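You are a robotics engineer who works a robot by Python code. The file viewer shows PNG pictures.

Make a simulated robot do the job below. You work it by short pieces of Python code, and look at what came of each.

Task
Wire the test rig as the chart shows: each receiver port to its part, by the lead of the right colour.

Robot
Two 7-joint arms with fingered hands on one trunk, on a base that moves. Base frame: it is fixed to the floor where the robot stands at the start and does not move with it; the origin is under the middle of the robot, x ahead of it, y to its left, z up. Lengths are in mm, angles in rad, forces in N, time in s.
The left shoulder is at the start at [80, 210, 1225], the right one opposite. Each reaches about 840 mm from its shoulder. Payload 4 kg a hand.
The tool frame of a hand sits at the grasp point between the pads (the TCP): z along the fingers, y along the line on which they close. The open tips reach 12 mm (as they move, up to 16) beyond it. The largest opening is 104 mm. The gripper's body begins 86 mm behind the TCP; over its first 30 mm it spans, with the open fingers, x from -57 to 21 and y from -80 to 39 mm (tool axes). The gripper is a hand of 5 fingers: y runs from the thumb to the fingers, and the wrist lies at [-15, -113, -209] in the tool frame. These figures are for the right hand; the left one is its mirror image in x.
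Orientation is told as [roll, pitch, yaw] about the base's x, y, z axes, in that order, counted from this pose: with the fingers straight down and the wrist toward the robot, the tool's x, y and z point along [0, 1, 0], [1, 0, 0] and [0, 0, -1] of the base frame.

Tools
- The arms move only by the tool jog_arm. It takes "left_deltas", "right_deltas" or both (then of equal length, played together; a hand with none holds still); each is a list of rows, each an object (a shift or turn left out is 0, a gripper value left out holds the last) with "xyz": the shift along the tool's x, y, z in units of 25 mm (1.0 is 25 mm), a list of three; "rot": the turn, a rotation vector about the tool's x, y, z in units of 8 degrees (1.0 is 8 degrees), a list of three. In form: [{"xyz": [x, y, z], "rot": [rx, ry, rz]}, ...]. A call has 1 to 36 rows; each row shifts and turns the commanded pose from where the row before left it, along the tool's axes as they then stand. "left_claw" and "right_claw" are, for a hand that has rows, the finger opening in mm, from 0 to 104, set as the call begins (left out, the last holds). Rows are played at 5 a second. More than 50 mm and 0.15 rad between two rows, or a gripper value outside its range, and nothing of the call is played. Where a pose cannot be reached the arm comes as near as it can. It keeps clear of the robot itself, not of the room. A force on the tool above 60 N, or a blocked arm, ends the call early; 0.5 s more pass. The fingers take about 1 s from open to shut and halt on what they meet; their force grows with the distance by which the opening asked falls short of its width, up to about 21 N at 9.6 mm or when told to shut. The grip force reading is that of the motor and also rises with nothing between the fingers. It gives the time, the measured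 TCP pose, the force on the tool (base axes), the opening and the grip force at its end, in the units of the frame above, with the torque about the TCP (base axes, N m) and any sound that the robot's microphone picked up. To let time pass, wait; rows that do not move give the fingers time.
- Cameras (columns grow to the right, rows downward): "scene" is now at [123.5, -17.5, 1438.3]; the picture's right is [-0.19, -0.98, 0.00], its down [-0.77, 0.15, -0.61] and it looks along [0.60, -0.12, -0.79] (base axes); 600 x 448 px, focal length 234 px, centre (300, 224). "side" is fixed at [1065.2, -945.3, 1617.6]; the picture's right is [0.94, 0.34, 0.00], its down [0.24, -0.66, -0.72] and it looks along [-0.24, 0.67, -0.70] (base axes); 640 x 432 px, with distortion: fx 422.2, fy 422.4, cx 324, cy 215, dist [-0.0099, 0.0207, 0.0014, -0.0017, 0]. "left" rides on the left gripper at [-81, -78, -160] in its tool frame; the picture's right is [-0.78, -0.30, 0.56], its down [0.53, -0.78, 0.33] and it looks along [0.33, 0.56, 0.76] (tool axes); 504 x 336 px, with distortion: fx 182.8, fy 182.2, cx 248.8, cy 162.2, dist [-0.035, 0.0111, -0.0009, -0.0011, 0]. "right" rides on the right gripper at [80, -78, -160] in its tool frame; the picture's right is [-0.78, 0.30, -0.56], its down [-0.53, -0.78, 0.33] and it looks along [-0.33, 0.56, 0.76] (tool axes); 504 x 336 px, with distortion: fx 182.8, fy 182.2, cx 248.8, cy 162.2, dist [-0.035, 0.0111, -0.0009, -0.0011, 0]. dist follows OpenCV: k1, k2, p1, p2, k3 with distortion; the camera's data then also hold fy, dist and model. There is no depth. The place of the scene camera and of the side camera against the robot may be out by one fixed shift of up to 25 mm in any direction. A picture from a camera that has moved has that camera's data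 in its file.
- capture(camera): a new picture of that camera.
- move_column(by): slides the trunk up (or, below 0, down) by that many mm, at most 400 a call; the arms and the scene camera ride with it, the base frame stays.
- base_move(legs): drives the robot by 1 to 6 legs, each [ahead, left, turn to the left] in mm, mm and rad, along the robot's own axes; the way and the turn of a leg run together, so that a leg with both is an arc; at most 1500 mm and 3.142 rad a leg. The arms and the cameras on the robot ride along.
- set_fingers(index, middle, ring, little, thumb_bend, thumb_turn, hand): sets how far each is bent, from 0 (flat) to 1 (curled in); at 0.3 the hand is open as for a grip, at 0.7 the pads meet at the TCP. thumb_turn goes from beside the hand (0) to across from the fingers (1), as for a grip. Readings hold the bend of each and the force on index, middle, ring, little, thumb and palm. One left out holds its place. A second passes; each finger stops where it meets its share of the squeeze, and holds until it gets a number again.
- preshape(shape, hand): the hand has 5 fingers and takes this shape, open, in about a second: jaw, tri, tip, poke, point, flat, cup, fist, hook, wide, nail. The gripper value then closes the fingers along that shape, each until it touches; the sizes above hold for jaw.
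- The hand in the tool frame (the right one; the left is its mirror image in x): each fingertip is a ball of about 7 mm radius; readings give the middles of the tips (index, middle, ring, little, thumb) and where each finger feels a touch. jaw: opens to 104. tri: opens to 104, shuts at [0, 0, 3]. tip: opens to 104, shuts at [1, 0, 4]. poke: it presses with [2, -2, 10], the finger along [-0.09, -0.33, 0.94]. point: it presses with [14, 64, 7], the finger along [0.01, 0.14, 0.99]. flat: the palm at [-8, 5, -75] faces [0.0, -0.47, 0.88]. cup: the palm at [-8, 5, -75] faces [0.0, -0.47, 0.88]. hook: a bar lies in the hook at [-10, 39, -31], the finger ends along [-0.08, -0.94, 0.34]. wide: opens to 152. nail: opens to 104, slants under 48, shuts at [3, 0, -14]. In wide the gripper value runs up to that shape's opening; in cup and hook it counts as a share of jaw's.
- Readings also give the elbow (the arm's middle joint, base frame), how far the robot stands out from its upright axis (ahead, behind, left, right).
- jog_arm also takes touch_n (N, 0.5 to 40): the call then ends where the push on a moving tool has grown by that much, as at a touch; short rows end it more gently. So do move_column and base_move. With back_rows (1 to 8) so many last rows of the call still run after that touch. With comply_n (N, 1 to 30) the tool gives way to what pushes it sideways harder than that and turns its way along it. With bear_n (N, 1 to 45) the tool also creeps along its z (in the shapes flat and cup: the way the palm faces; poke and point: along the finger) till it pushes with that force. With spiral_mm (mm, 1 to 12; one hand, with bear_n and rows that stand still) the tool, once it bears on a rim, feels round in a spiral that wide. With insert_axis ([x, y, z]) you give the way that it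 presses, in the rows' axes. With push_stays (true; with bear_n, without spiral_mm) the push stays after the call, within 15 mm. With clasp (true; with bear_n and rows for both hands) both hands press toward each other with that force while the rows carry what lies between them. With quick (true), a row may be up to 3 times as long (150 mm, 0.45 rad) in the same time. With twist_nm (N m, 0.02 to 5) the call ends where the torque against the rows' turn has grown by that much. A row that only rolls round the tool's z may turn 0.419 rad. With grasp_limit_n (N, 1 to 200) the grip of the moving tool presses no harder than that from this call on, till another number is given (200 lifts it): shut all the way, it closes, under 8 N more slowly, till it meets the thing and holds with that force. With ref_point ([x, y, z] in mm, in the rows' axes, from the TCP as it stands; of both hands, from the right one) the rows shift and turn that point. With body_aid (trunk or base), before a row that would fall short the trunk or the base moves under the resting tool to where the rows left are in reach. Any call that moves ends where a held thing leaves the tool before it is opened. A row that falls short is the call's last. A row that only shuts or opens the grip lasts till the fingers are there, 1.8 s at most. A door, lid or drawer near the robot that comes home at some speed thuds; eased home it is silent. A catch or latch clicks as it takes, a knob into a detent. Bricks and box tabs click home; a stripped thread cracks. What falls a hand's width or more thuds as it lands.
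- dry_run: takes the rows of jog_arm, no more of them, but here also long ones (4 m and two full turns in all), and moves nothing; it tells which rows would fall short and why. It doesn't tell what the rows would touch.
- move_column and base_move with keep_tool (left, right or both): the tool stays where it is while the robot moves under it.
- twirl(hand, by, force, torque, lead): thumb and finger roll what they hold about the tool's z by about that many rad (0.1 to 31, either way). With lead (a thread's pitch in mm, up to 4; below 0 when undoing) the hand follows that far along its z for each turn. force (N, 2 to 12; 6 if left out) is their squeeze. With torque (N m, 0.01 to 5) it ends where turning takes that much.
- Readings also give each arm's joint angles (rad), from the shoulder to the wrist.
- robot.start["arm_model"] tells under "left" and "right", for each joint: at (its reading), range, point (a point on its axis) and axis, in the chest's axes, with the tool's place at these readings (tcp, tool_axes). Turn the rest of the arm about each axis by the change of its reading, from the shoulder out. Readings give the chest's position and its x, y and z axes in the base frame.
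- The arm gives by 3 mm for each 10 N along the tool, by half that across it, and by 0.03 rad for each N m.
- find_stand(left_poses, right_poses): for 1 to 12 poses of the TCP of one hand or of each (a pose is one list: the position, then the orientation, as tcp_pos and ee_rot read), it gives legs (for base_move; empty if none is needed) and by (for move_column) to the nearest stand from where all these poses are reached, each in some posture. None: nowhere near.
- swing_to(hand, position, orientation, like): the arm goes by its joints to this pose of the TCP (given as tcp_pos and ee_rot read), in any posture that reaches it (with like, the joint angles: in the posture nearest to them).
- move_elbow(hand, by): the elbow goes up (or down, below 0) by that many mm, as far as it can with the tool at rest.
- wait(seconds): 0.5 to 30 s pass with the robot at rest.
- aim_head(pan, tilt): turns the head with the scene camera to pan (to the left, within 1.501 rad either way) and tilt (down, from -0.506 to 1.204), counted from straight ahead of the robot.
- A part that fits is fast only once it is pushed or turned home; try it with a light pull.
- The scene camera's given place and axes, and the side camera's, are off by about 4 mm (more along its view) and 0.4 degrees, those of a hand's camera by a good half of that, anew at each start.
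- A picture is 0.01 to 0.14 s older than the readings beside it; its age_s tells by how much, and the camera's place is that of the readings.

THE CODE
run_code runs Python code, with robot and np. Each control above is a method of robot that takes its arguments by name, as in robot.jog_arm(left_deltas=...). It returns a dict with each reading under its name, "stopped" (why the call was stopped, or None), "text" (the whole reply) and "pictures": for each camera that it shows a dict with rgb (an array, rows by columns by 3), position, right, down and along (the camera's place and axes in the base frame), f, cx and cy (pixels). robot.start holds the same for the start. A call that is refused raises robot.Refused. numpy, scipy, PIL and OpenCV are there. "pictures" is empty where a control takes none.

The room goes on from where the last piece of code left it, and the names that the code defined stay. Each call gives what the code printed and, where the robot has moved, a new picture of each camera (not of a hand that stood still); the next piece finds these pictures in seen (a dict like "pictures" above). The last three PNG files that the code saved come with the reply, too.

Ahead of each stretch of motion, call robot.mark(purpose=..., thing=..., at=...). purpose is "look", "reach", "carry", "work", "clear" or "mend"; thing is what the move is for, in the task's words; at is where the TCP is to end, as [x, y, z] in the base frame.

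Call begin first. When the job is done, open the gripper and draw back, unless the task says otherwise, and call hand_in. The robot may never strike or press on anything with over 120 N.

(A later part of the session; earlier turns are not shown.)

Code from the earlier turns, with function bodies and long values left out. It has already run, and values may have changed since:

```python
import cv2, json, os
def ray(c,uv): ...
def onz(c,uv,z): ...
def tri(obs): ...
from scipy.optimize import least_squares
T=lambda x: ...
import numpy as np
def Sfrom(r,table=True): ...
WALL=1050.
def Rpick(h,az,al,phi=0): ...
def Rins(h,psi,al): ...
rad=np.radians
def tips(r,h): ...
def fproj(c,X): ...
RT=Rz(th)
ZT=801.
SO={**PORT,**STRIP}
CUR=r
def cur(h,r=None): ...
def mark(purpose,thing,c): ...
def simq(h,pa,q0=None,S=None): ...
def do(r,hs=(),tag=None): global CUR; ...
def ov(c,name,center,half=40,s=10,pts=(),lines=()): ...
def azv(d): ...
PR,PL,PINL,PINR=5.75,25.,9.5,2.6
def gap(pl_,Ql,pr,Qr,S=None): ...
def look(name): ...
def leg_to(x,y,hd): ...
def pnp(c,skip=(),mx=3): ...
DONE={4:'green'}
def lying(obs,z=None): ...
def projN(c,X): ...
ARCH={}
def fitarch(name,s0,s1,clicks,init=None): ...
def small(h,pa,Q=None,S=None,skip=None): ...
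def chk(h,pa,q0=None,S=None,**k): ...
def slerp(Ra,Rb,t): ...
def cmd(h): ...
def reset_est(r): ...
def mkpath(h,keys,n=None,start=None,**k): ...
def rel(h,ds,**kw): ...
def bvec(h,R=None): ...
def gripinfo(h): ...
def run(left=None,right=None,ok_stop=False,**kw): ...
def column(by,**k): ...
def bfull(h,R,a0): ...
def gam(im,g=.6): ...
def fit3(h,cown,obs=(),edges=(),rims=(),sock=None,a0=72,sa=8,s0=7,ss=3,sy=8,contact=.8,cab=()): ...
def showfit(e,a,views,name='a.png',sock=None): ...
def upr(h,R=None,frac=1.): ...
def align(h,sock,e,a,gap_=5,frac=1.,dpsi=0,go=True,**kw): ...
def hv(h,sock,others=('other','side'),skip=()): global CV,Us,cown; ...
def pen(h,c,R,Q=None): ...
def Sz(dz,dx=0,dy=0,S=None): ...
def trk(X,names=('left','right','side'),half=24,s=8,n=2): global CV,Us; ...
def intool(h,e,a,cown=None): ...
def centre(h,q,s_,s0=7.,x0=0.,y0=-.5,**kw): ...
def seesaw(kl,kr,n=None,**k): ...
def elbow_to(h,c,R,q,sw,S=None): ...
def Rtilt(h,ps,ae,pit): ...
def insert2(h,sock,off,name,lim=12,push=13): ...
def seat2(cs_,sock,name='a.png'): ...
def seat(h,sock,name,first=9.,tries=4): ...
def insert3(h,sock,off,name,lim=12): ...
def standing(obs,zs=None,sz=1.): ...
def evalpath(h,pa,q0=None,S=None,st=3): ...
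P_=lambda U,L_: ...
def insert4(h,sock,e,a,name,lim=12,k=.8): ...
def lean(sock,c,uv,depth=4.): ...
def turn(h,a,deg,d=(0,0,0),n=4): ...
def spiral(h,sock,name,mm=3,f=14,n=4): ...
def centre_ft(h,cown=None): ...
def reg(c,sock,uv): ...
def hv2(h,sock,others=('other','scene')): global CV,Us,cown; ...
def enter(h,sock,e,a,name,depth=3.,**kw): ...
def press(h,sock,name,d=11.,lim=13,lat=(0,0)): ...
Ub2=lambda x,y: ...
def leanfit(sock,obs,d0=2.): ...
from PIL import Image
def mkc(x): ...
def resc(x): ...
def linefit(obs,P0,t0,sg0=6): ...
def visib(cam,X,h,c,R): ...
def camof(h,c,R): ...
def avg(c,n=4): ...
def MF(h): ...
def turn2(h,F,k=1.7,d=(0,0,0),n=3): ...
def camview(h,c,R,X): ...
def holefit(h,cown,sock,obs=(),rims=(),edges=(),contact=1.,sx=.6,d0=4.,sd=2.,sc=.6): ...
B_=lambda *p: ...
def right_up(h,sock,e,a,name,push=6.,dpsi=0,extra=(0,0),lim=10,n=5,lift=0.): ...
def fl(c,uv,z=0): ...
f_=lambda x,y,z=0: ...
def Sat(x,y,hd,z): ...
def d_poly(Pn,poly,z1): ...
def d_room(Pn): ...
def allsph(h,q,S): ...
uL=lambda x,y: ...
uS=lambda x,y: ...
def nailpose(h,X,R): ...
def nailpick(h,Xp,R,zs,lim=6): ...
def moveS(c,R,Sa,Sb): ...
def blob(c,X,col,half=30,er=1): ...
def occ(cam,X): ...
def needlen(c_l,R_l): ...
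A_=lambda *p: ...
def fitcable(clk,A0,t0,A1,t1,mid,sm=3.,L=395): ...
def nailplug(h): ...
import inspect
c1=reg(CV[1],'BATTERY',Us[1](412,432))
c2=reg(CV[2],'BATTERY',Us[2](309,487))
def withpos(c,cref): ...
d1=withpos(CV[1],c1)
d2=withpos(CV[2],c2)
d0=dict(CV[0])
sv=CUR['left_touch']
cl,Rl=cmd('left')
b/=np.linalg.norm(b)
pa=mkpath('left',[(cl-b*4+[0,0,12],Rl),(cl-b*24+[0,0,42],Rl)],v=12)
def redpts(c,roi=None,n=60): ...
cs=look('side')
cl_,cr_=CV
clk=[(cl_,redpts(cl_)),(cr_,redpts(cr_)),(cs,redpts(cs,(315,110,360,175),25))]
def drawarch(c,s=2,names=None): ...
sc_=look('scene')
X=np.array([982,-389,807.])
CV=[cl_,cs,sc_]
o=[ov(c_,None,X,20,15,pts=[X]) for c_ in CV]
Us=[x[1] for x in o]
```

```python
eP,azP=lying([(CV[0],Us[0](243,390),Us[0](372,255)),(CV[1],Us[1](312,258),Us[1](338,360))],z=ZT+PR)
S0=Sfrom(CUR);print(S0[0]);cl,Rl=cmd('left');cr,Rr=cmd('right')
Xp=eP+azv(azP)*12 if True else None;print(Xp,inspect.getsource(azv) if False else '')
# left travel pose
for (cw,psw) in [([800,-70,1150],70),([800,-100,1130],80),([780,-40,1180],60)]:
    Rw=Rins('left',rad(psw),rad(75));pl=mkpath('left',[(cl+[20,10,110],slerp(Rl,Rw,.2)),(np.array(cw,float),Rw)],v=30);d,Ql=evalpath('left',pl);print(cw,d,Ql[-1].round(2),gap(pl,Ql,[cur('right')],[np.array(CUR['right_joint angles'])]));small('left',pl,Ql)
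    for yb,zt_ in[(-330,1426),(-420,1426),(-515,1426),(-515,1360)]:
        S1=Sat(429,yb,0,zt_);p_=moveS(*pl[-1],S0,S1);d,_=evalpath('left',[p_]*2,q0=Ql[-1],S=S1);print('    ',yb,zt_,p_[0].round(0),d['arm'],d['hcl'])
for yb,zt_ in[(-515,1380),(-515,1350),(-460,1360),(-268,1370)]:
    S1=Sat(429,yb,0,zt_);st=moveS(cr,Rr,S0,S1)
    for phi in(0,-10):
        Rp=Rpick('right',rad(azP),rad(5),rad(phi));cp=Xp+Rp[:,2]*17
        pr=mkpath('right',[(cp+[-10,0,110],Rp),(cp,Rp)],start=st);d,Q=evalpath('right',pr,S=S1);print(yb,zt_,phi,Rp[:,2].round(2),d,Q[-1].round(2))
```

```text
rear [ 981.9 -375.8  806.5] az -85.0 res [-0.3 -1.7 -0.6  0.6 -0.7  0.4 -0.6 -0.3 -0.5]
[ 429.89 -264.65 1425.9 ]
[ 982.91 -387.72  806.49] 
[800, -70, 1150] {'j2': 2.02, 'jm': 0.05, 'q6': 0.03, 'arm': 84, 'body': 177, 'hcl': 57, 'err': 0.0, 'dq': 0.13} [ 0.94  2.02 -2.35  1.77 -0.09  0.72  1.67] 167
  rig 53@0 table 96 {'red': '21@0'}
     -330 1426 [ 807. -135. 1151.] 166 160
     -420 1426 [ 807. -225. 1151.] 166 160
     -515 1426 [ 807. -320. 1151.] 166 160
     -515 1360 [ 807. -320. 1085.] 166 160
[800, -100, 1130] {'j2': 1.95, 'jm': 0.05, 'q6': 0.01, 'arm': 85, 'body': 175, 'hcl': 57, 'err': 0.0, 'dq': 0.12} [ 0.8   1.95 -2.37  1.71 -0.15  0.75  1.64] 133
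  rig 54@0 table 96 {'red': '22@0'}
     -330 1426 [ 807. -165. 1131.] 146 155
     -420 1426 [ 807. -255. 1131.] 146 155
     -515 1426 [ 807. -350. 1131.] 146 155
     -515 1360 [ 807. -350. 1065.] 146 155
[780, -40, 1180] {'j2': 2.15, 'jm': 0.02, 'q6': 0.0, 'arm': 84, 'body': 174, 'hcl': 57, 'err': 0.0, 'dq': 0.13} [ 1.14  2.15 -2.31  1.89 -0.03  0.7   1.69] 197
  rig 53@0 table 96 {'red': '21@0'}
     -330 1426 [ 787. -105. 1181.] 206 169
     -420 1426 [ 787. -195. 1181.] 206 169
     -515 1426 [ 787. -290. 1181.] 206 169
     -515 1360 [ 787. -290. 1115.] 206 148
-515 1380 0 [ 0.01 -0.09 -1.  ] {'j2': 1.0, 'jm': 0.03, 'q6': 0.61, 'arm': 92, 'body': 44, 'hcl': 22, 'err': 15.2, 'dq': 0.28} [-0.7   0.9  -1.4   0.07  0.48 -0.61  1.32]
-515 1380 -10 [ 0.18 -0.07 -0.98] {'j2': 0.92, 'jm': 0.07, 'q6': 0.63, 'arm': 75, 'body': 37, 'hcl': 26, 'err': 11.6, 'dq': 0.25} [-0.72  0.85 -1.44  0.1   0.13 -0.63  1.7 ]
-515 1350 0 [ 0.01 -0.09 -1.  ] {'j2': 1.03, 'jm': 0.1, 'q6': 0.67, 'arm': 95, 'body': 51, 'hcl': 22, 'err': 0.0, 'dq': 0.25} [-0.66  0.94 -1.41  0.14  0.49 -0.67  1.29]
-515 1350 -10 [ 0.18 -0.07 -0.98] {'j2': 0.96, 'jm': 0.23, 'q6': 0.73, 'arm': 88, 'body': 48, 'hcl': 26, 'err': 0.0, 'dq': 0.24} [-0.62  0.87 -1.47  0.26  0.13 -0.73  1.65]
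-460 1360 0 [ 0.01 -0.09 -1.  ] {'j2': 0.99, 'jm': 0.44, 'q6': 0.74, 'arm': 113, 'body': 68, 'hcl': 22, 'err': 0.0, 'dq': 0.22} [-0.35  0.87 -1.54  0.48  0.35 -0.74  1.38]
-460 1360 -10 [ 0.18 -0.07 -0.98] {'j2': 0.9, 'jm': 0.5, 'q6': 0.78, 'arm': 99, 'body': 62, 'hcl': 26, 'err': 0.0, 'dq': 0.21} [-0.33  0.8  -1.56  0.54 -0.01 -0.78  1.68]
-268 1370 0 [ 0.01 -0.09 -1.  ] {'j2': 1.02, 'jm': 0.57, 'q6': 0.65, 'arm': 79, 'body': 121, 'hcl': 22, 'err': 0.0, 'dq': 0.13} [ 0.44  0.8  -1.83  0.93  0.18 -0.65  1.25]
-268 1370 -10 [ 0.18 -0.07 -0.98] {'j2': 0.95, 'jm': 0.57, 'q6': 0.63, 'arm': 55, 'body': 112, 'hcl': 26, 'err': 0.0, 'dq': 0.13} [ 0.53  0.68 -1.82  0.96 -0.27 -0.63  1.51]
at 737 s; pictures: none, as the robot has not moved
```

```python
def Rhold(h,az,pit,al=5): return Rpick(h,rad(az),rad(al),rad(pit))
YB=-470
S1=Sat(429,YB,0,1360);S2=Sat(429,YB,0,1445)
Rw=Rins('left',rad(65),rad(75));plw=mkpath('left',[(cl+[12,22,90],slerp(Rl,Rw,.3)),(np.array([835,20,1050.]),Rw)],v=30);d,Qlw=evalpath('left',plw);print(d,Qlw[-1].round(2));small('left',plw,Qlw)
Rp=Rhold('right',azP,-5);cp=Xp+Rp[:,2]*17
st=moveS(cr,Rr,S0,S1);pr=mkpath('right',[(cp+[-10,0,110],Rp),(cp,Rp)],start=st);d,Qp=evalpath('right',pr,S=S1);print('pick',d,gap([moveS(*plw[-1],S0,S1)],[Qlw[-1]],pr,Qp,S=S1))
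st2=(cp+[0,0,85+60],Rp);q2=simq('right',mkpath('right',[(cp+[0,0,60],Rp)],start=(cp,Rp)),q0=Qp[-1],S=S1)[-1]
for spot,psl in[([915,-560,801],50),([915,-560,801],80),([725,-620,804],90)]:
    spot=np.array(spot,float);Rg=Rins('left',rad(psl),rad(75));cg=spot+[0,0,27.5]
    pl=mkpath('left',[(cg+[30,40,130],Rg),(cg,Rg)],start=moveS(*plw[-1],S0,S2));dl,Ql=evalpath('left',pl,q0=Qlw[-1],S=S2);print(spot,psl,'left',dl,Ql[-1].round(2));small('left',pl,Ql,S2)
    R6=Rins('left',rad(90),rad(75));p6=mkpath('left',[(cg+[0,0,70],Rg),(SO[6]+[25,-30,90],R6),(SO[6]+[0,0,16],R6)],start=pl[-1]);d6,Q6=evalpath('left',p6,q0=Ql[-1],S=S2);print('   port6',d6,Q6[-1].round(2));small('left',p6,Q6,S2)
    for az in(-90,-50,-10):
        for pit in(0,-20,-45):
            Rh=Rhold('right',az,pit);ch=spot+azv(az)*87+[0,0,393]
            p=mkpath('right',[(ch,Rh)],start=st2);d,Q=evalpath('right',p,q0=q2,S=S2);print('     ',az,pit,ch.round(0),d,gap(pl[-1:],Ql[-1:],p[-1:],Q[-1:],S=S2))
```

```text
{'j2': 1.68, 'jm': 0.04, 'q6': 0.04, 'arm': 86, 'body': 201, 'hcl': 56, 'err': 0.0, 'dq': 0.16} [ 1.    1.68 -2.44  1.38 -0.2   0.83  1.53]
  rig 54@0 table 97 {'red': '21@0'}
pick {'j2': 0.95, 'jm': 0.43, 'q6': 0.75, 'arm': 105, 'body': 63, 'hcl': 24, 'err': 0.0, 'dq': 0.22} 57
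[ 915. -560.  801.] 50 left {'j2': 1.68, 'jm': 0.13, 'q6': 0.25, 'arm': 78, 'body': 76, 'hcl': 27, 'err': 0.0, 'dq': 0.17} [-0.27  0.85 -2.16  0.26  0.02  0.4   1.86]
  rig 43@17 table 34 {}
   port6 {'j2': 1.21, 'jm': 0.03, 'q6': 0.2, 'arm': 91, 'body': 85, 'hcl': 21, 'err': 0.0, 'dq': 0.23} [ 0.47  0.98 -2.53  1.14 -0.38  0.41  1.37]
  rig 4@13 table 44 {'white': '4@13'}
      -90 0 [ 915. -647. 1194.] {'j2': 1.2, 'jm': 0.5, 'q6': 0.97, 'arm': 138, 'body': 86, 'hcl': 25, 'err': 0.0, 'dq': 0.15} 189
      -90 -20 [ 915. -647. 1194.] {'j2': 1.16, 'jm': 0.39, 'q6': 0.97, 'arm': 139, 'body': 85, 'hcl': 25, 'err': 0.0, 'dq': 0.16} 168
      -90 -45 [ 915. -647. 1194.] {'j2': 1.15, 'jm': 0.28, 'q6': 0.98, 'arm': 114, 'body': 85, 'hcl': 26, 'err': 0.0, 'dq': 0.17} 154
      -50 0 [ 971. -627. 1194.] {'j2': 1.45, 'jm': 0.72, 'q6': 0.9, 'arm': 109, 'body': 86, 'hcl': 24, 'err': 0.0, 'dq': 0.16} 191
      -50 -20 [ 971. -627. 1194.] {'j2': 1.68, 'jm': 0.48, 'q6': 0.17, 'arm': 138, 'body': 86, 'hcl': 24, 'err': 0.0, 'dq': 0.17} 194
      -50 -45 [ 971. -627. 1194.] {'j2': 1.05, 'jm': 0.48, 'q6': 0.06, 'arm': 140, 'body': 86, 'hcl': 25, 'err': 0.0, 'dq': 0.18} 193
      -10 0 [1001. -575. 1194.] {'j2': 1.45, 'jm': 0.72, 'q6': 0.62, 'arm': 17, 'body': 87, 'hcl': -4, 'err': 0.0, 'dq': 0.33} 163
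      -10 -20 [1001. -575. 1194.] {'j2': 1.9, 'jm': -0.01, 'q6': 0.04, 'arm': 27, 'body': 87, 'hcl': 1, 'err': 0.0, 'dq': 0.3} 167
      -10 -45 [1001. -575. 1194.] {'j2': 1.32, 'jm': 0.59, 'q6': 0.03, 'arm': 40, 'body': 87, 'hcl': 6, 'err': 0.0, 'dq': 0.21} 170
[ 915. -560.  801.] 80 left {'j2': 1.68, 'jm': 0.02, 'q6': 0.74, 'arm': 11, 'body': 72, 'hcl': 17, 'err': 38.7, 'dq': 0.2} [-0.35  0.88 -2.19  0.05 -0.06  0.89  1.62]
  rig 48@17 table 34 {}
   port6 {'j2': 1.22, 'jm': 0.02, 'q6': 0.35, 'arm': 44, 'body': 74, 'hcl': 21, 'err': 0.0, 'dq': 0.24} [ 0.46  0.98 -2.54  1.14 -0.35  0.41  1.36]
  rig 4@13 table 44 {'green': '24@7', 'white': '4@13'}
      -90 0 [ 915. -647. 1194.] {'j2': 1.2, 'jm': 0.5, 'q6': 0.97, 'arm': 138, 'body': 86, 'hcl': 25, 'err': 0.0, 'dq': 0.15} 169
      -90 -20 [ 915. -647. 1194.] {'j2': 1.16, 'jm': 0.39, 'q6': 0.97, 'arm': 139, 'body': 85, 'hcl': 25, 'err': 0.0, 'dq': 0.16} 146
      -90 -45 [ 915. -647. 1194.] {'j2': 1.15, 'jm': 0.28, 'q6': 0.98, 'arm': 114, 'body': 85, 'hcl': 26, 'err': 0.0, 'dq': 0.17} 141
      -50 0 [ 971. -627. 1194.] {'j2': 1.45, 'jm': 0.72, 'q6': 0.9, 'arm': 109, 'body': 86, 'hcl': 24, 'err': 0.0, 'dq': 0.16} 167
      -50 -20 [ 971. -627. 1194.] {'j2': 1.68, 'jm': 0.48, 'q6': 0.17, 'arm': 138, 'body': 86, 'hcl': 24, 'err': 0.0, 'dq': 0.17} 170
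      -50 -45 [ 971. -627. 1194.] {'j2': 1.05, 'jm': 0.48, 'q6': 0.06, 'arm': 140, 'body': 86, 'hcl': 25, 'err': 0.0, 'dq': 0.18} 173
      -10 0 [1001. -575. 1194.] {'j2': 1.45, 'jm': 0.72, 'q6': 0.62, 'arm': 17, 'body': 87, 'hcl': -4, 'err': 0.0, 'dq': 0.33} 131
      -10 -20 [1001. -575. 1194.] {'j2': 1.9, 'jm': -0.01, 'q6': 0.04, 'arm': 27, 'body': 87, 'hcl': 1, 'err': 0.0, 'dq': 0.3} 135
      -10 -45 [1001. -575. 1194.] {'j2': 1.32, 'jm': 0.59, 'q6': 0.03, 'arm': 40, 'body': 87, 'hcl': 6, 'err': 0.0, 'dq': 0.21} 141
[ 725. -620.  804.] 90 left {'j2': 1.69, 'jm': 0.12, 'q6': 0.33, 'arm': 104, 'body': 75, 'hcl': 61, 'err': 0.0, 'dq': 0.16} [-0.34  0.9  -2.21  0.63 -0.22  0.44  1.67]
  rig 25@19 table 37 {}
   port6 {'j2': 1.21, 'jm': 0.04, 'q6': 0.28, 'arm': 91, 'body': 80, 'hcl': 21, 'err': 0.0, 'dq': 0.16} [ 0.48  0.97 -2.52  1.14 -0.4   0.41  1.39]
  rig 4@12 table 44 {'white': '4@12'}
      -90 0 [ 725. -707. 1197.] {'j2': 1.38, 'jm': -0.01, 'q6': 0.98, 'arm': 133, 'body': 53, 'hcl': 28, 'err': 21.5, 'dq': 0.17} 191
      -90 -20 [ 725. -707. 1197.] {'j2': 1.46, 'jm': 0.01, 'q6': 0.95, 'arm': 103, 'body': 23, 'hcl': 28, 'err': 41.1, 'dq': 0.29} 195
      -90 -45 [ 725. -707. 1197.] {'j2': 1.01, 'jm': 0.02, 'q6': 0.98, 'arm': 67, 'body': 23, 'hcl': 28, 'err': 139.6, 'dq': 0.27} 191
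      -50 0 [ 781. -687. 1197.] {'j2': 1.87, 'jm': 0.23, 'q6': 0.49, 'arm': 140, 'body': 86, 'hcl': 27, 'err': 0.0, 'dq': 0.2} 163
      -50 -20 [ 781. -687. 1197.] {'j2': 1.77, 'jm': 0.11, 'q6': 0.01, 'arm': 131, 'body': 86, 'hcl': 28, 'err': 0.0, 'dq': 0.2} 167
      -50 -45 [ 781. -687. 1197.] {'j2': 1.64, 'jm': -0.01, 'q6': 0.35, 'arm': 112, 'body': 86, 'hcl': 28, 'err': 10.4, 'dq': 0.52} 170
      -10 0 [ 811. -635. 1197.] {'j2': 1.84, 'jm': 0.33, 'q6': 0.31, 'arm': 140, 'body': 87, 'hcl': 27, 'err': 0.0, 'dq': 0.56} 128
      -10 -20 [ 811. -635. 1197.] {'j2': 1.97, 'jm': 0.19, 'q6': 0.06, 'arm': 141, 'body': 87, 'hcl': 28, 'err': 0.0, 'dq': 0.2} 132
      -10 -45 [ 811. -635. 1197.] {'j2': 1.3, 'jm': 0.34, 'q6': 0.04, 'arm': 130, 'body': 87, 'hcl': 28, 'err': 0.0, 'dq': 0.21} 135
at 737 s; pictures: none, as the robot has not moved
```

```python
S1=Sat(429,YB,0,1372)
Rg=Rins('left',rad(45),rad(75));spot=np.array([912,-520,801.]);cg=spot+[0,0,27.5]
pl=mkpath('left',[(cg+[20,40,130],Rg),(cg,Rg)],start=moveS(*plw[-1],S0,S1));dl,Ql=evalpath('left',pl,q0=Qlw[-1],S=S1);print('left',dl,Ql[-1].round(2));small('left',pl,Ql,S1)
R6=Rins('left',rad(90),rad(75));p6=mkpath('left',[(cg+[0,0,70],Rg),(SO[6]+[25,-30,90],R6),(SO[6]+[0,0,16],R6)],start=pl[-1]);d6,Q6=evalpath('left',p6,q0=Ql[-1],S=S1);print('   port6',d6,Q6[-1].round(2));small('left',p6,Q6,S1)
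st=moveS(cr,Rr,S0,S1);pr=mkpath('right',[(cp+[-10,0,110],Rp),(cp,Rp),(cp+[0,0,100],Rp),(np.array([975,-400,1215.]),Rp),(spot+[0,-87,405],Rp)],start=st);d,Qp=evalpath('right',pr,S=S1);print('pick+lift',d,Qp[:,3].min().round(2),gap([moveS(*plw[-1],S0,S1)],[Qlw[-1]],pr,Qp,S=S1));small('right',pr,Qp,S1)
assert d['err']<1 and dl['err']<1 and d6['arm']>20
mark('clear','red lead',plw[-1][0]);r=run(left=plw,left_claw=30)
mark('reach','purple lead',cp)
lg=leg_to(429,YB,0);print(lg);r=do(robot.base_move(legs=[lg]),['left','right']);reset_est(r);print(Sfrom(r)[0].round(1),r['stopped'])
r=column(1372-Sfrom(r)[0][2])
do(robot.preshape(shape='nail',hand='right'),[])
```

```text
left {'j2': 1.68, 'jm': 0.1, 'q6': 0.08, 'arm': 102, 'body': 129, 'hcl': 42, 'err': 0.0, 'dq': 0.13} [ 0.09  1.14 -2.36  0.92 -0.03  0.09  2.01]
  rig 37@15 table 34 {}
   port6 {'j2': 1.44, 'jm': 0.0, 'q6': 0.03, 'arm': 97, 'body': 131, 'hcl': 21, 'err': 0.0, 'dq': 0.09} [ 0.49  1.21 -2.56  1.44 -0.39  0.32  1.51]
  rig 4@16 table 41 {'green': '16@8', 'white': '4@16'}
pick+lift {'j2': 1.42, 'jm': 0.25, 'q6': 0.7, 'arm': 114, 'body': 69, 'hcl': 24, 'err': 0.0, 'dq': 0.22} 0.39 57
  rig 66@10 table 0 {'green': '0@10'}
left c [ 835.2   21.1 1049.9] sw 114 jm 0.23 armcl 149 F [-0.5  0.4  0.1] w 29.3 ff [0.0, 0.1]
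  err {'left': [0.2, 1.1, -0.1]}
[-0.9644169631988012, -202.2650210529636, -0.005803245861023487]
left c [ 836.1 -180.5 1048.6] sw 114 jm 0.23 armcl 148 F [-0.5  0.4 -0.1] w 29.3 ff [0.0, 0.0]
right c [ 821.3 -470.1 1077.7] sw 74 jm 0.56 armcl 165 F [ 0.3  0.5 -0.1] w 34.9 ff [0.1, 0.0]
[ 430.6 -463.  1429.7] None
left c [ 836.1 -184.5  991.6] sw 114 jm 0.23 armcl 148 F [-0.2 -0.1  0.4] w 29.3 ff [0.1, 0.0]
right c [ 821.7 -473.7 1021. ] sw 74 jm 0.56 armcl 126 F [0.1 0.8 0.9] w 34.9 ff [0.0, 0.1]
trunk [ 429.9 -467.7 1371.7]
at 743 s; pictures: scene, right, left, side
```

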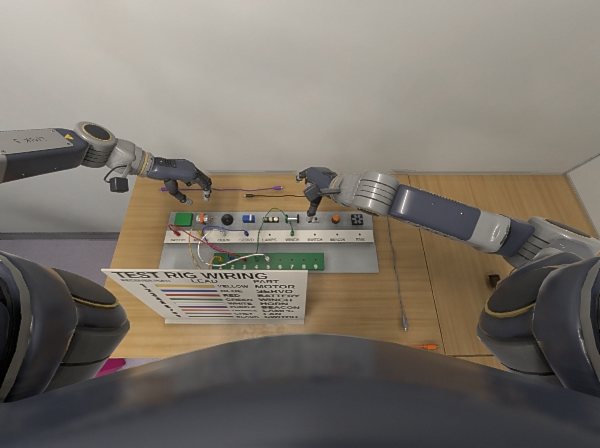

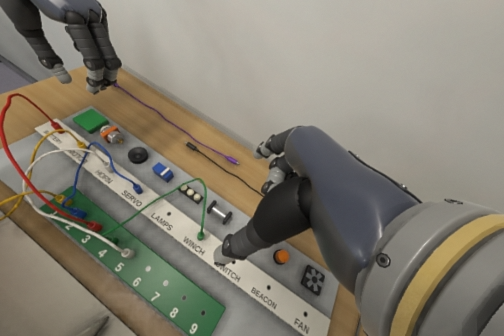

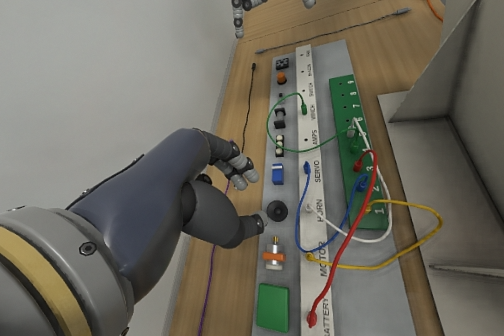

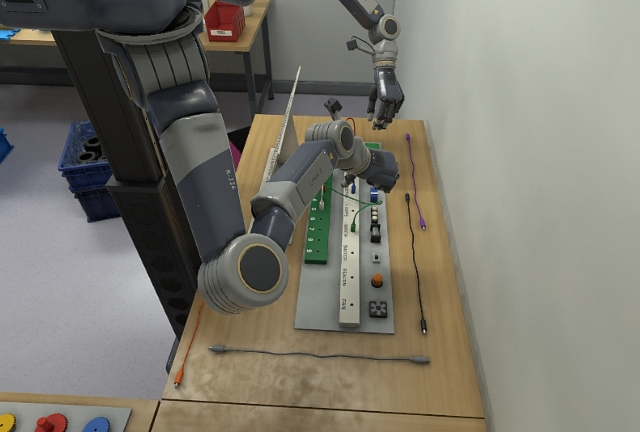

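```python
cl_=pnp(avg(look('left'),3));cr_=pnp(avg(look('right'),3));cs=look('side')
fitarch('green',4,'WINCH',[(cl_,np.array([[340,138],[325,145],[310,150],[295,152],[282,149],[272,140],[267,127],[270,111],[280,99],[292,94],[301,96]],float)),(cr_,np.array([[122,232],[135,222],[152,208],[170,194],[185,183],[197,179],[204,183],[206,196],[204,215]],float)),(cs,np.array([[335,191],[345,196],[360,201],[375,203],[382,203],[368,205],[358,212]],float))],init=[100,20,60])
Image.fromarray(np.hstack([drawarch(cl_,1.9,['green']),drawarch(cr_,1.9,['green'])])).save('a.png')
for phi in(-5,3,10):
    Rp=Rhold('right',azP,phi);ch=nailpose('right',Xp*[1,1,0]+[0,0,ZT+24],Rp) ;cp=Xp+Rp[:,2]*17
    pr=mkpath('right',[(cp+[-15,-25,130],Rp),(cp+[0,0,20],Rp),(cp,Rp)]);d,Q=evalpath('right',pr);print(phi,d,Q[-1].round(2));small('right',pr,Q)
print(CUR['right_fingertips'],CUR['right_grip_width'])
```

```text
left holes 11 shift [-1.8 -1.5 -2.7] [-0.9  2.6  2.5] rms 0.4
right holes 7 shift [ 0.3 -1.5  2. ] [-0.7  3.9 -1.8] rms 0.45
green rms px 1.9 [[731, -334, 854], [790, -339, 831], [829, -339, 828], [862, -359, 844], [884, -375, 856], [885, -367, 854], [865, -386, 878], [830, -425, 901]]
-5 {'j2': 0.94, 'jm': 0.3, 'q6': 0.67, 'arm': 94, 'body': 57, 'hcl': 24, 'err': 0.0, 'dq': 0.19} [-0.46  0.84 -1.51  0.33  0.21 -0.67  1.53]
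  rig 66@12 table -2 {}
3 {'j2': 1.01, 'jm': 0.18, 'q6': 0.64, 'arm': 98, 'body': 59, 'hcl': 21, 'err': 0.0, 'dq': 0.2} [-0.51  0.9  -1.47  0.22  0.54 -0.64  1.22]
  rig 68@12 table -6 {}
10 {'j2': 1.06, 'jm': 0.04, 'q6': 0.65, 'arm': 83, 'body': 58, 'hcl': 14, 'err': 4.5, 'dq': 0.27} [-0.58  0.94 -1.4   0.07  0.81 -0.65  0.92]
  rig 69@11 table -10 {}
[[-0.1, 57.5, 1.1], [-8.8, -2.7, -43.7], [-25.4, -6.8, -55.9], [-36.1, -7.1, -61.1], [0.3, -58.8, 1.9]] 96.3
at 747 s; pictures: a.png
```

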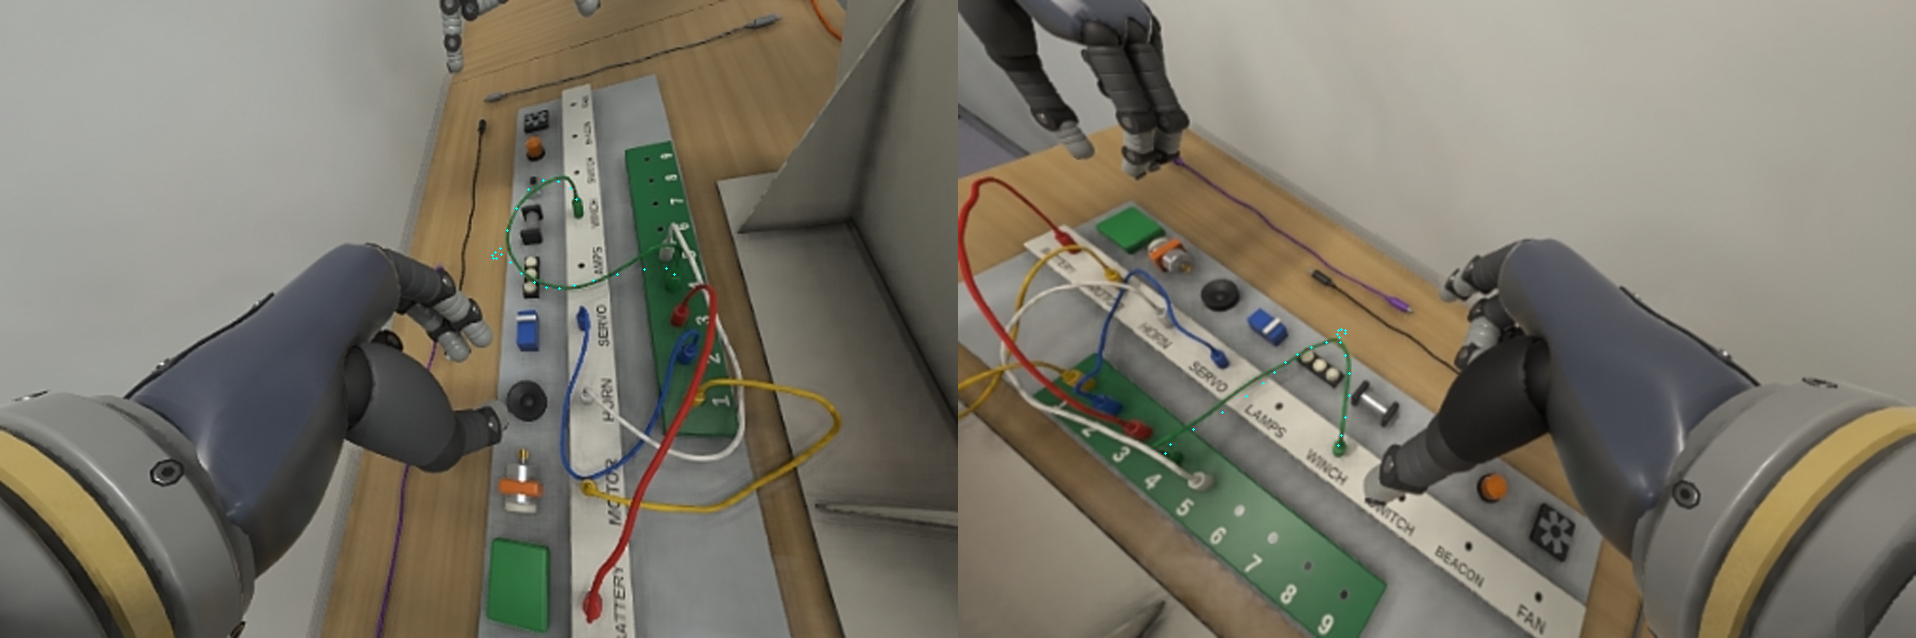

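```python
Rp=Rhold('right',azP,-3);ch=Xp*[1,1,0]+[0,0,ZT+28]+Rp[:,2]*18.5
pr=mkpath('right',[(ch+[-18,-18,110],Rp),(ch,Rp)],v=26);Q=chk('right',pr)
mark('reach','purple lead',ch-[0,0,20]);r=run(right=pr+pr[-1:],right_claw=24)
print(CUR['right_fingertips'],(T(tips(CUR,'right'))[[0,4]]).round(1))
CV=[avg(look(n),3) for n in('right','left','side')]
o=[ov(c_,None,Xp,hf,s_,pts=[Xp]) for c_,hf,s_ in zip(CV,(30,20,20),(10,15,15))];Us=[x[1] for x in o];Image.fromarray(np.hstack([gam(x[0]) for x in o])).save('a.png')
```

```text
right n 14 armcl 112 handcl 23 jm 0.45 err 0.0 sw [75, 82, 90, 96, 102] qend [-0.36  0.87 -1.52  0.48  0.26 -0.76  1.45]
  rig 72@13 table 17 {}
right c [ 984.  -388.7  809.8] sw 99 jm 0.47 armcl 110 F [-0.2 -0.1 -0.2] w 24.8 ff [0.0, 0.0]
  err {'right': [-0.1, 0.6, -0.8]}
[[1.4, 18.7, -14.2], [-9.1, -3.0, -46.6], [-25.4, -6.8, -55.9], [-36.1, -7.1, -61.1], [1.2, -20.2, -16.2]] [[1001.4 -384.6  828.3]
 [ 962.6 -388.2  828.2]]
at 751 s; pictures: scene, right, side, a.png
```

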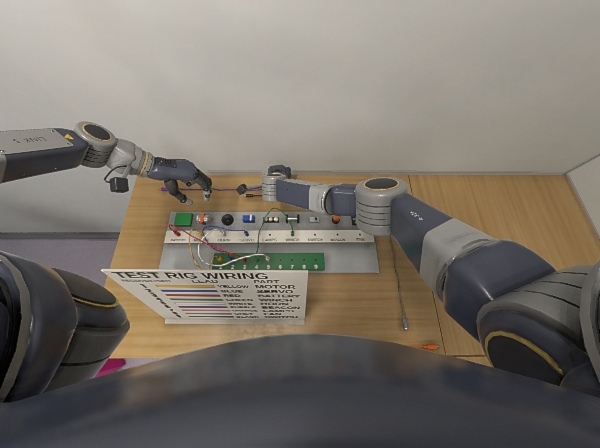

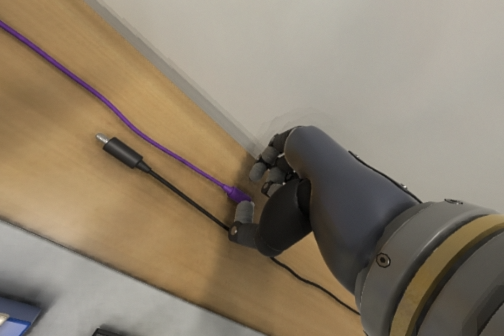

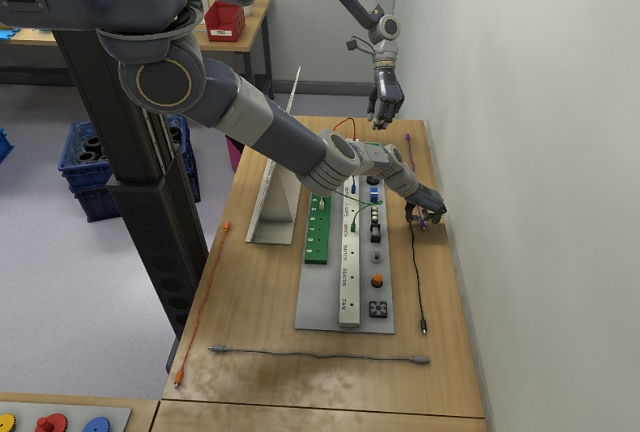

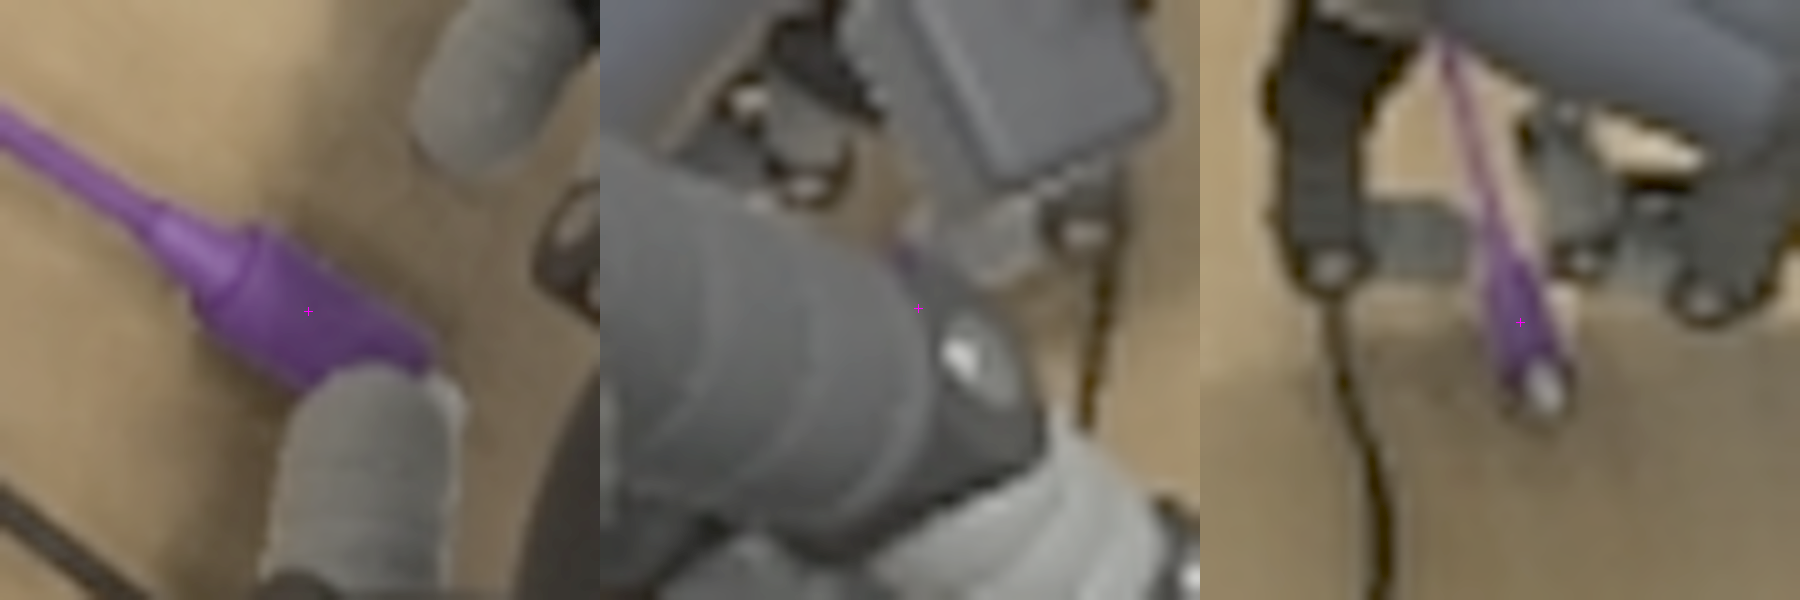

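```python
eP,azP=lying([(CV[0],Us[0](232,268),None),(CV[2],Us[2](312,275),Us[2](338,378))],z=ZT+PR) if False else (eP,azP)
cR=CV[0]
def lyfit(c,rear,edges,z=ZT+PR,cab=()):
    def res(x):
        e=np.array([x[0],x[1],z]);a=azv(x[2]);o=list((fproj(c,RT@e)-rear)/.4)
        for uv in edges:
            o_,v=ray(c,uv);o_,v=T(o_),T(v);n=np.cross(v,a);n/=np.linalg.norm(n);o.append((abs((e-o_)@n)-PR)/(np.linalg.norm(e-o_)/c['f'])/.3)
        for uv in cab:
            o_,v=ray(c,uv);o_,v=T(o_),T(v);n=np.cross(v,a);n/=np.linalg.norm(n);o.append(((e-o_)@n)/(np.linalg.norm(e-o_)/c['f'])/.3)
        return np.array(o)
    p0=T(onz(c,rear,z));p1=T(onz(c,edges[-1],z));s=least_squares(res,[p0[0],p0[1],np.degrees(np.arctan2(*(p1-p0)[1::-1]))]);print('rear',s.x.round(1),s.fun.round(1));return np.array([*s.x[:2],z]),s.x[2]
eP,azP=lyfit(cR,Us[0](230,268),[Us[0](290,388),Us[0](320,268),Us[0](410,335)],cab=[Us[0](155,217)])
print('black cable',[T(onz(cR,np.array(u,float),ZT+1.7)).round(1) for u in[(200,207),(225,226),(280,266)]])
o=ov(cR,None,T(tips(CUR,'right'))[4]+[-12,0,0],24,14);Image.fromarray(gam(o[0])).save('b.png');Ub=o[1]
pin=T(tri([(cR,np.array([233.5,230.5])),(CV[1],Us[1](365,357))])[0]);print('thumb joint pin',pin.round(1),'tip',T(tips(CUR,'right'))[4].round(1))
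print('side pin on y',[ (lambda o_,v:(T(o_)+T(v)*((yy-T(o_)[1])/T(v)[1])).round(1))(*ray(CV[2],Us[2](132,268))) for yy in(-396,-398)])
```

```text
rear [ 980.6 -377.2  -88. ] [-0.4  0.6  0.9  0.2  0.4 -0.2]
black cable [array([ 950. , -359.2,  802.7]), array([ 948.6, -390.5,  802.7]), array([ 946. , -474.7,  802.7])]
thumb joint pin [ 916.8 -328.2  899.3] tip [ 962.6 -388.2  828.2]
side pin on y [array([ 945.1, -396. ,  826.2]), array([ 944.6, -398. ,  828.2])]
at 751 s; pictures: b.png
```

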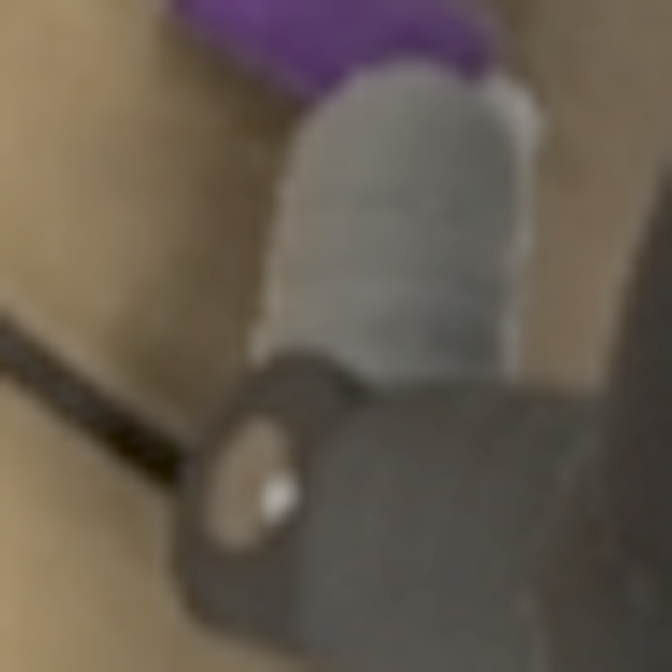

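```python
o=ov(CV[2],None,[1020,-400,860],40,10,lines=[[[WALL,-300,801],[WALL,-500,801]],[[WALL,-380,850],[WALL,-430,850]],[[WALL-20,-380,850],[WALL-20,-430,850]]]);Image.fromarray(gam(o[0])).save('a.png')
print(WALL);cc,R=cur('right')
for yy in(-390,-410,-430):
    o_,v=ray(CV[2],np.array([447.,208]));o_,v=T(o_),T(v);print((o_+v*(yy-o_[1])/v[1]).round(0))
Xp=eP+azv(azP)*12;cq=Xp*[1,1,0]+[11,0,ZT+7]+R[:,2]*18.5
d,Q=evalpath('right',mkpath('right',[(cq,R)]));print(d,Q[-1].round(2))
```

```text
1050.0
[1038. -390.  869.]
[1031. -410.  887.]
[1024. -430.  905.]
{'j2': 0.86, 'jm': 0.23, 'q6': 0.63, 'arm': 97, 'body': 56, 'hcl': 14, 'err': 0.0, 'dq': 0.14} [-0.49  0.86 -1.45  0.26  0.28 -0.63  1.42]
at 751 s; pictures: a.png
```

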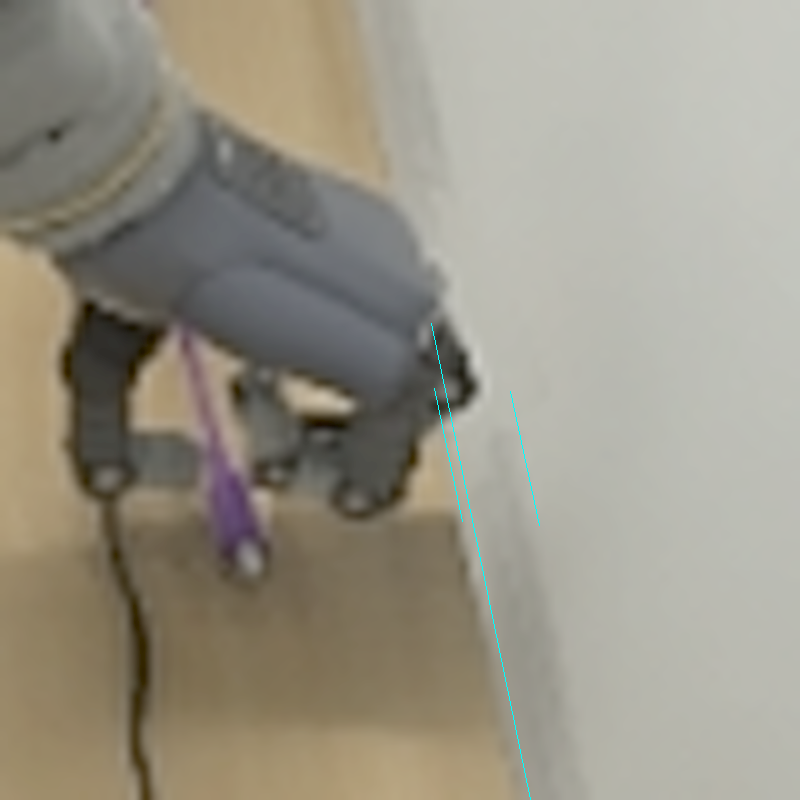

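```python
m=T(tips(CUR,'right'))[[0,4]].mean(0);d1_=Xp*[1,1,0]+[0,0,ZT+13]-m;print(d1_.round(1))
mark('reach','purple lead',cq)
r=rel('right',[d1_/4]*4+[[2.8,0,0]]*3,right_claw=18,touch_n=3);print(r['stopped'],(T(tips(CUR,'right'))[[0,4]]-[0,0,ZT]).round(1))
assert r['stopped'] is None
r=nailpick('right',Xp+[8.5,0,0],Rp,ZT)
CV=[look(n) for n in('right','side')];m,_=nailplug('right')
o=[ov(c_,None,m,hf,s_) for c_,hf,s_ in zip(CV,(45,30),(8,12))];Image.fromarray(np.hstack([gam(x[0]) for x in o])).save('a.png')
```

```text
[ -1.   -2.8 -14.3]
right c [ 991.6 -392.   795.4] sw 100 jm 0.32 armcl 103 F [ 0.4 -0.2  0.3] w 16.6 ff [0.0, 0.0]
None [[1006.4 -386.8   11.6]
 [ 973.5 -389.    10.8]]
NOTE ['stopped in row 10 (right hand): touch']
touch True tips z [6.6 5.9] dxy [-0.4  1.1] [0.1, 0.0, 0.0, 0.0, 0.3, 0.0]
right c [ 991.8 -392.4  790.1] sw 101 jm 0.27 armcl 97 F [0.5 0.6 2.3] w 7.1 ff [7.9, 7.1]
  tips [[4.4, 8.8, -13.7], [-8.1, -3.2, -57.9], [2.6, -12.8, -16.4]] touch [[4.3, 4.8, -12.0], None, None, None, [4.3, -5.8, -15.0]] [7.9, 0.1, 0.1, 0.0, 7.1, 0.0]
  tip z [6.4 8. ]
at 758 s; pictures: scene, right, side, a.png
```

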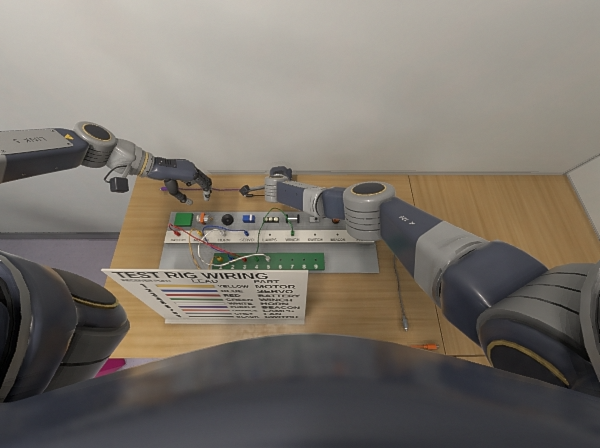

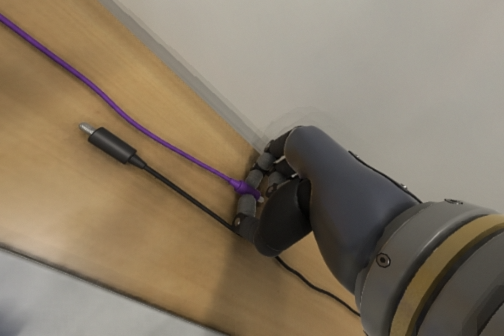

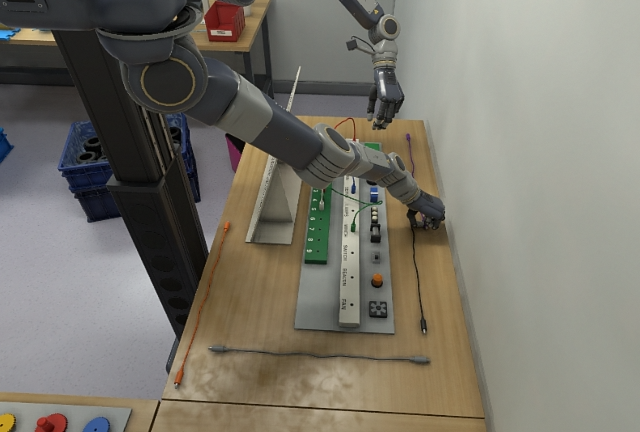

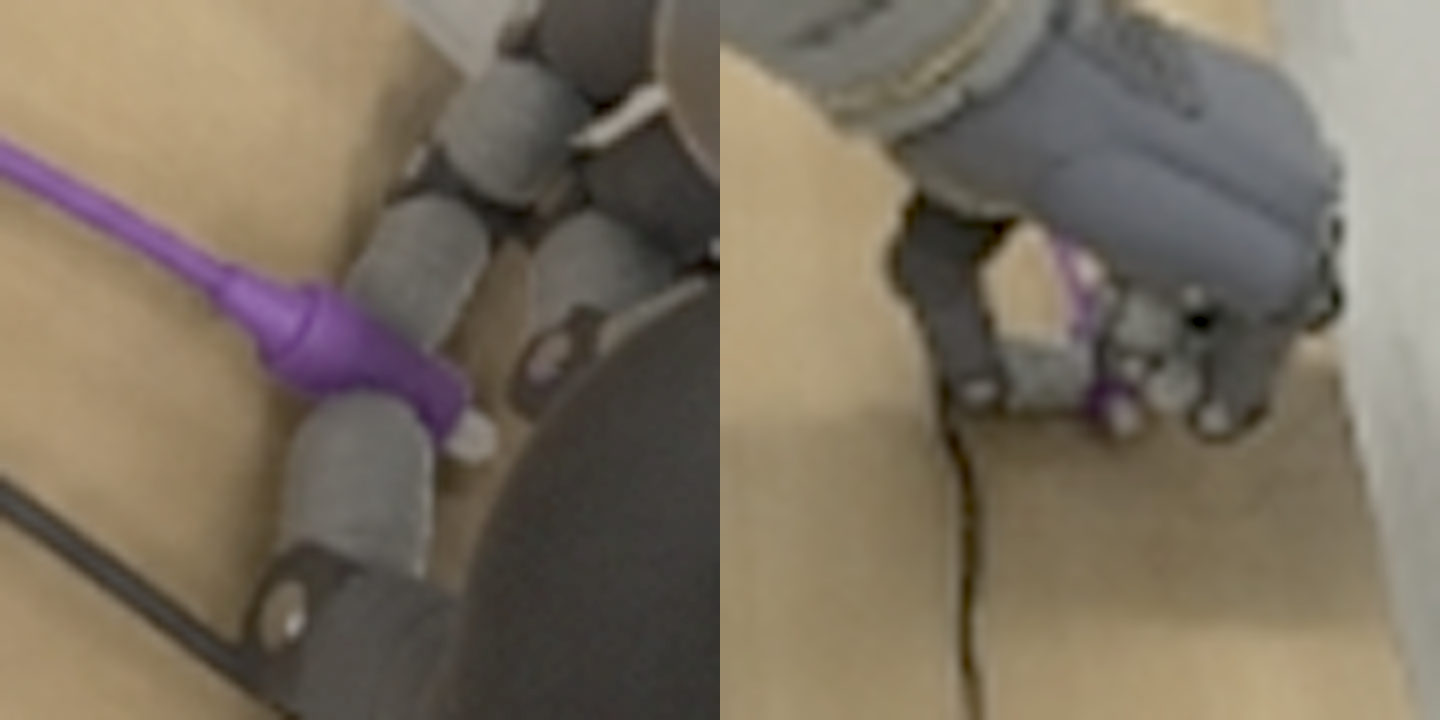

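```python
cr,Rr=cmd('right')
pa=[(cr+[-.5*k,0,8*k],Rr) for k in range(1,5)]
Rh=Rhold('right',-90,-5)
pa+=mkpath('right',[(np.array([980,-390,980.]),Rh),(np.array([978,-395,1120.]),Rh),(np.array([978,-410,1186.]),Rh)],start=pa[-1],v=17,ramp=3);print(len(pa));Q=chk('right',pa)
print(gap([cur('left')],[np.array(CUR['left_joint angles'])],pa,Q))
mark('carry','purple lead',pa[-1][0]);r=run(right=pa);gripinfo('right')
trk(np.array([978,-310,825.]),names=('left','side','scene'),half=40,s=7,n=2)
```

```text
29
right n 29 armcl 104 handcl 16 jm 0.31 err 0.0 sw [97, 92, 85, 78, 70, 63] qend [-0.02  1.33 -1.21  1.4   0.52 -1.7   1.14]
  rig 75@0 table 4 {}
59
right c [ 979.  -408.1 1182.9] sw 63 jm 0.3 armcl 144 F [-0.6 -0.5  0.3] w 6.4 ff [5.3, 5.3]
  err {'right': [1.0, 1.9, -3.1]}
  tips [[4.6, 9.1, -13.2], [-8.1, -3.2, -57.9], [2.6, -12.8, -15.4]] touch [[4.1, 4.8, -11.3], None, None, None, [3.5, -7.4, -14.5]] [5.3, 0.0, 0.0, 0.1, 5.3, 0.1]
at 767 s; pictures: scene, right, side, a.png
```

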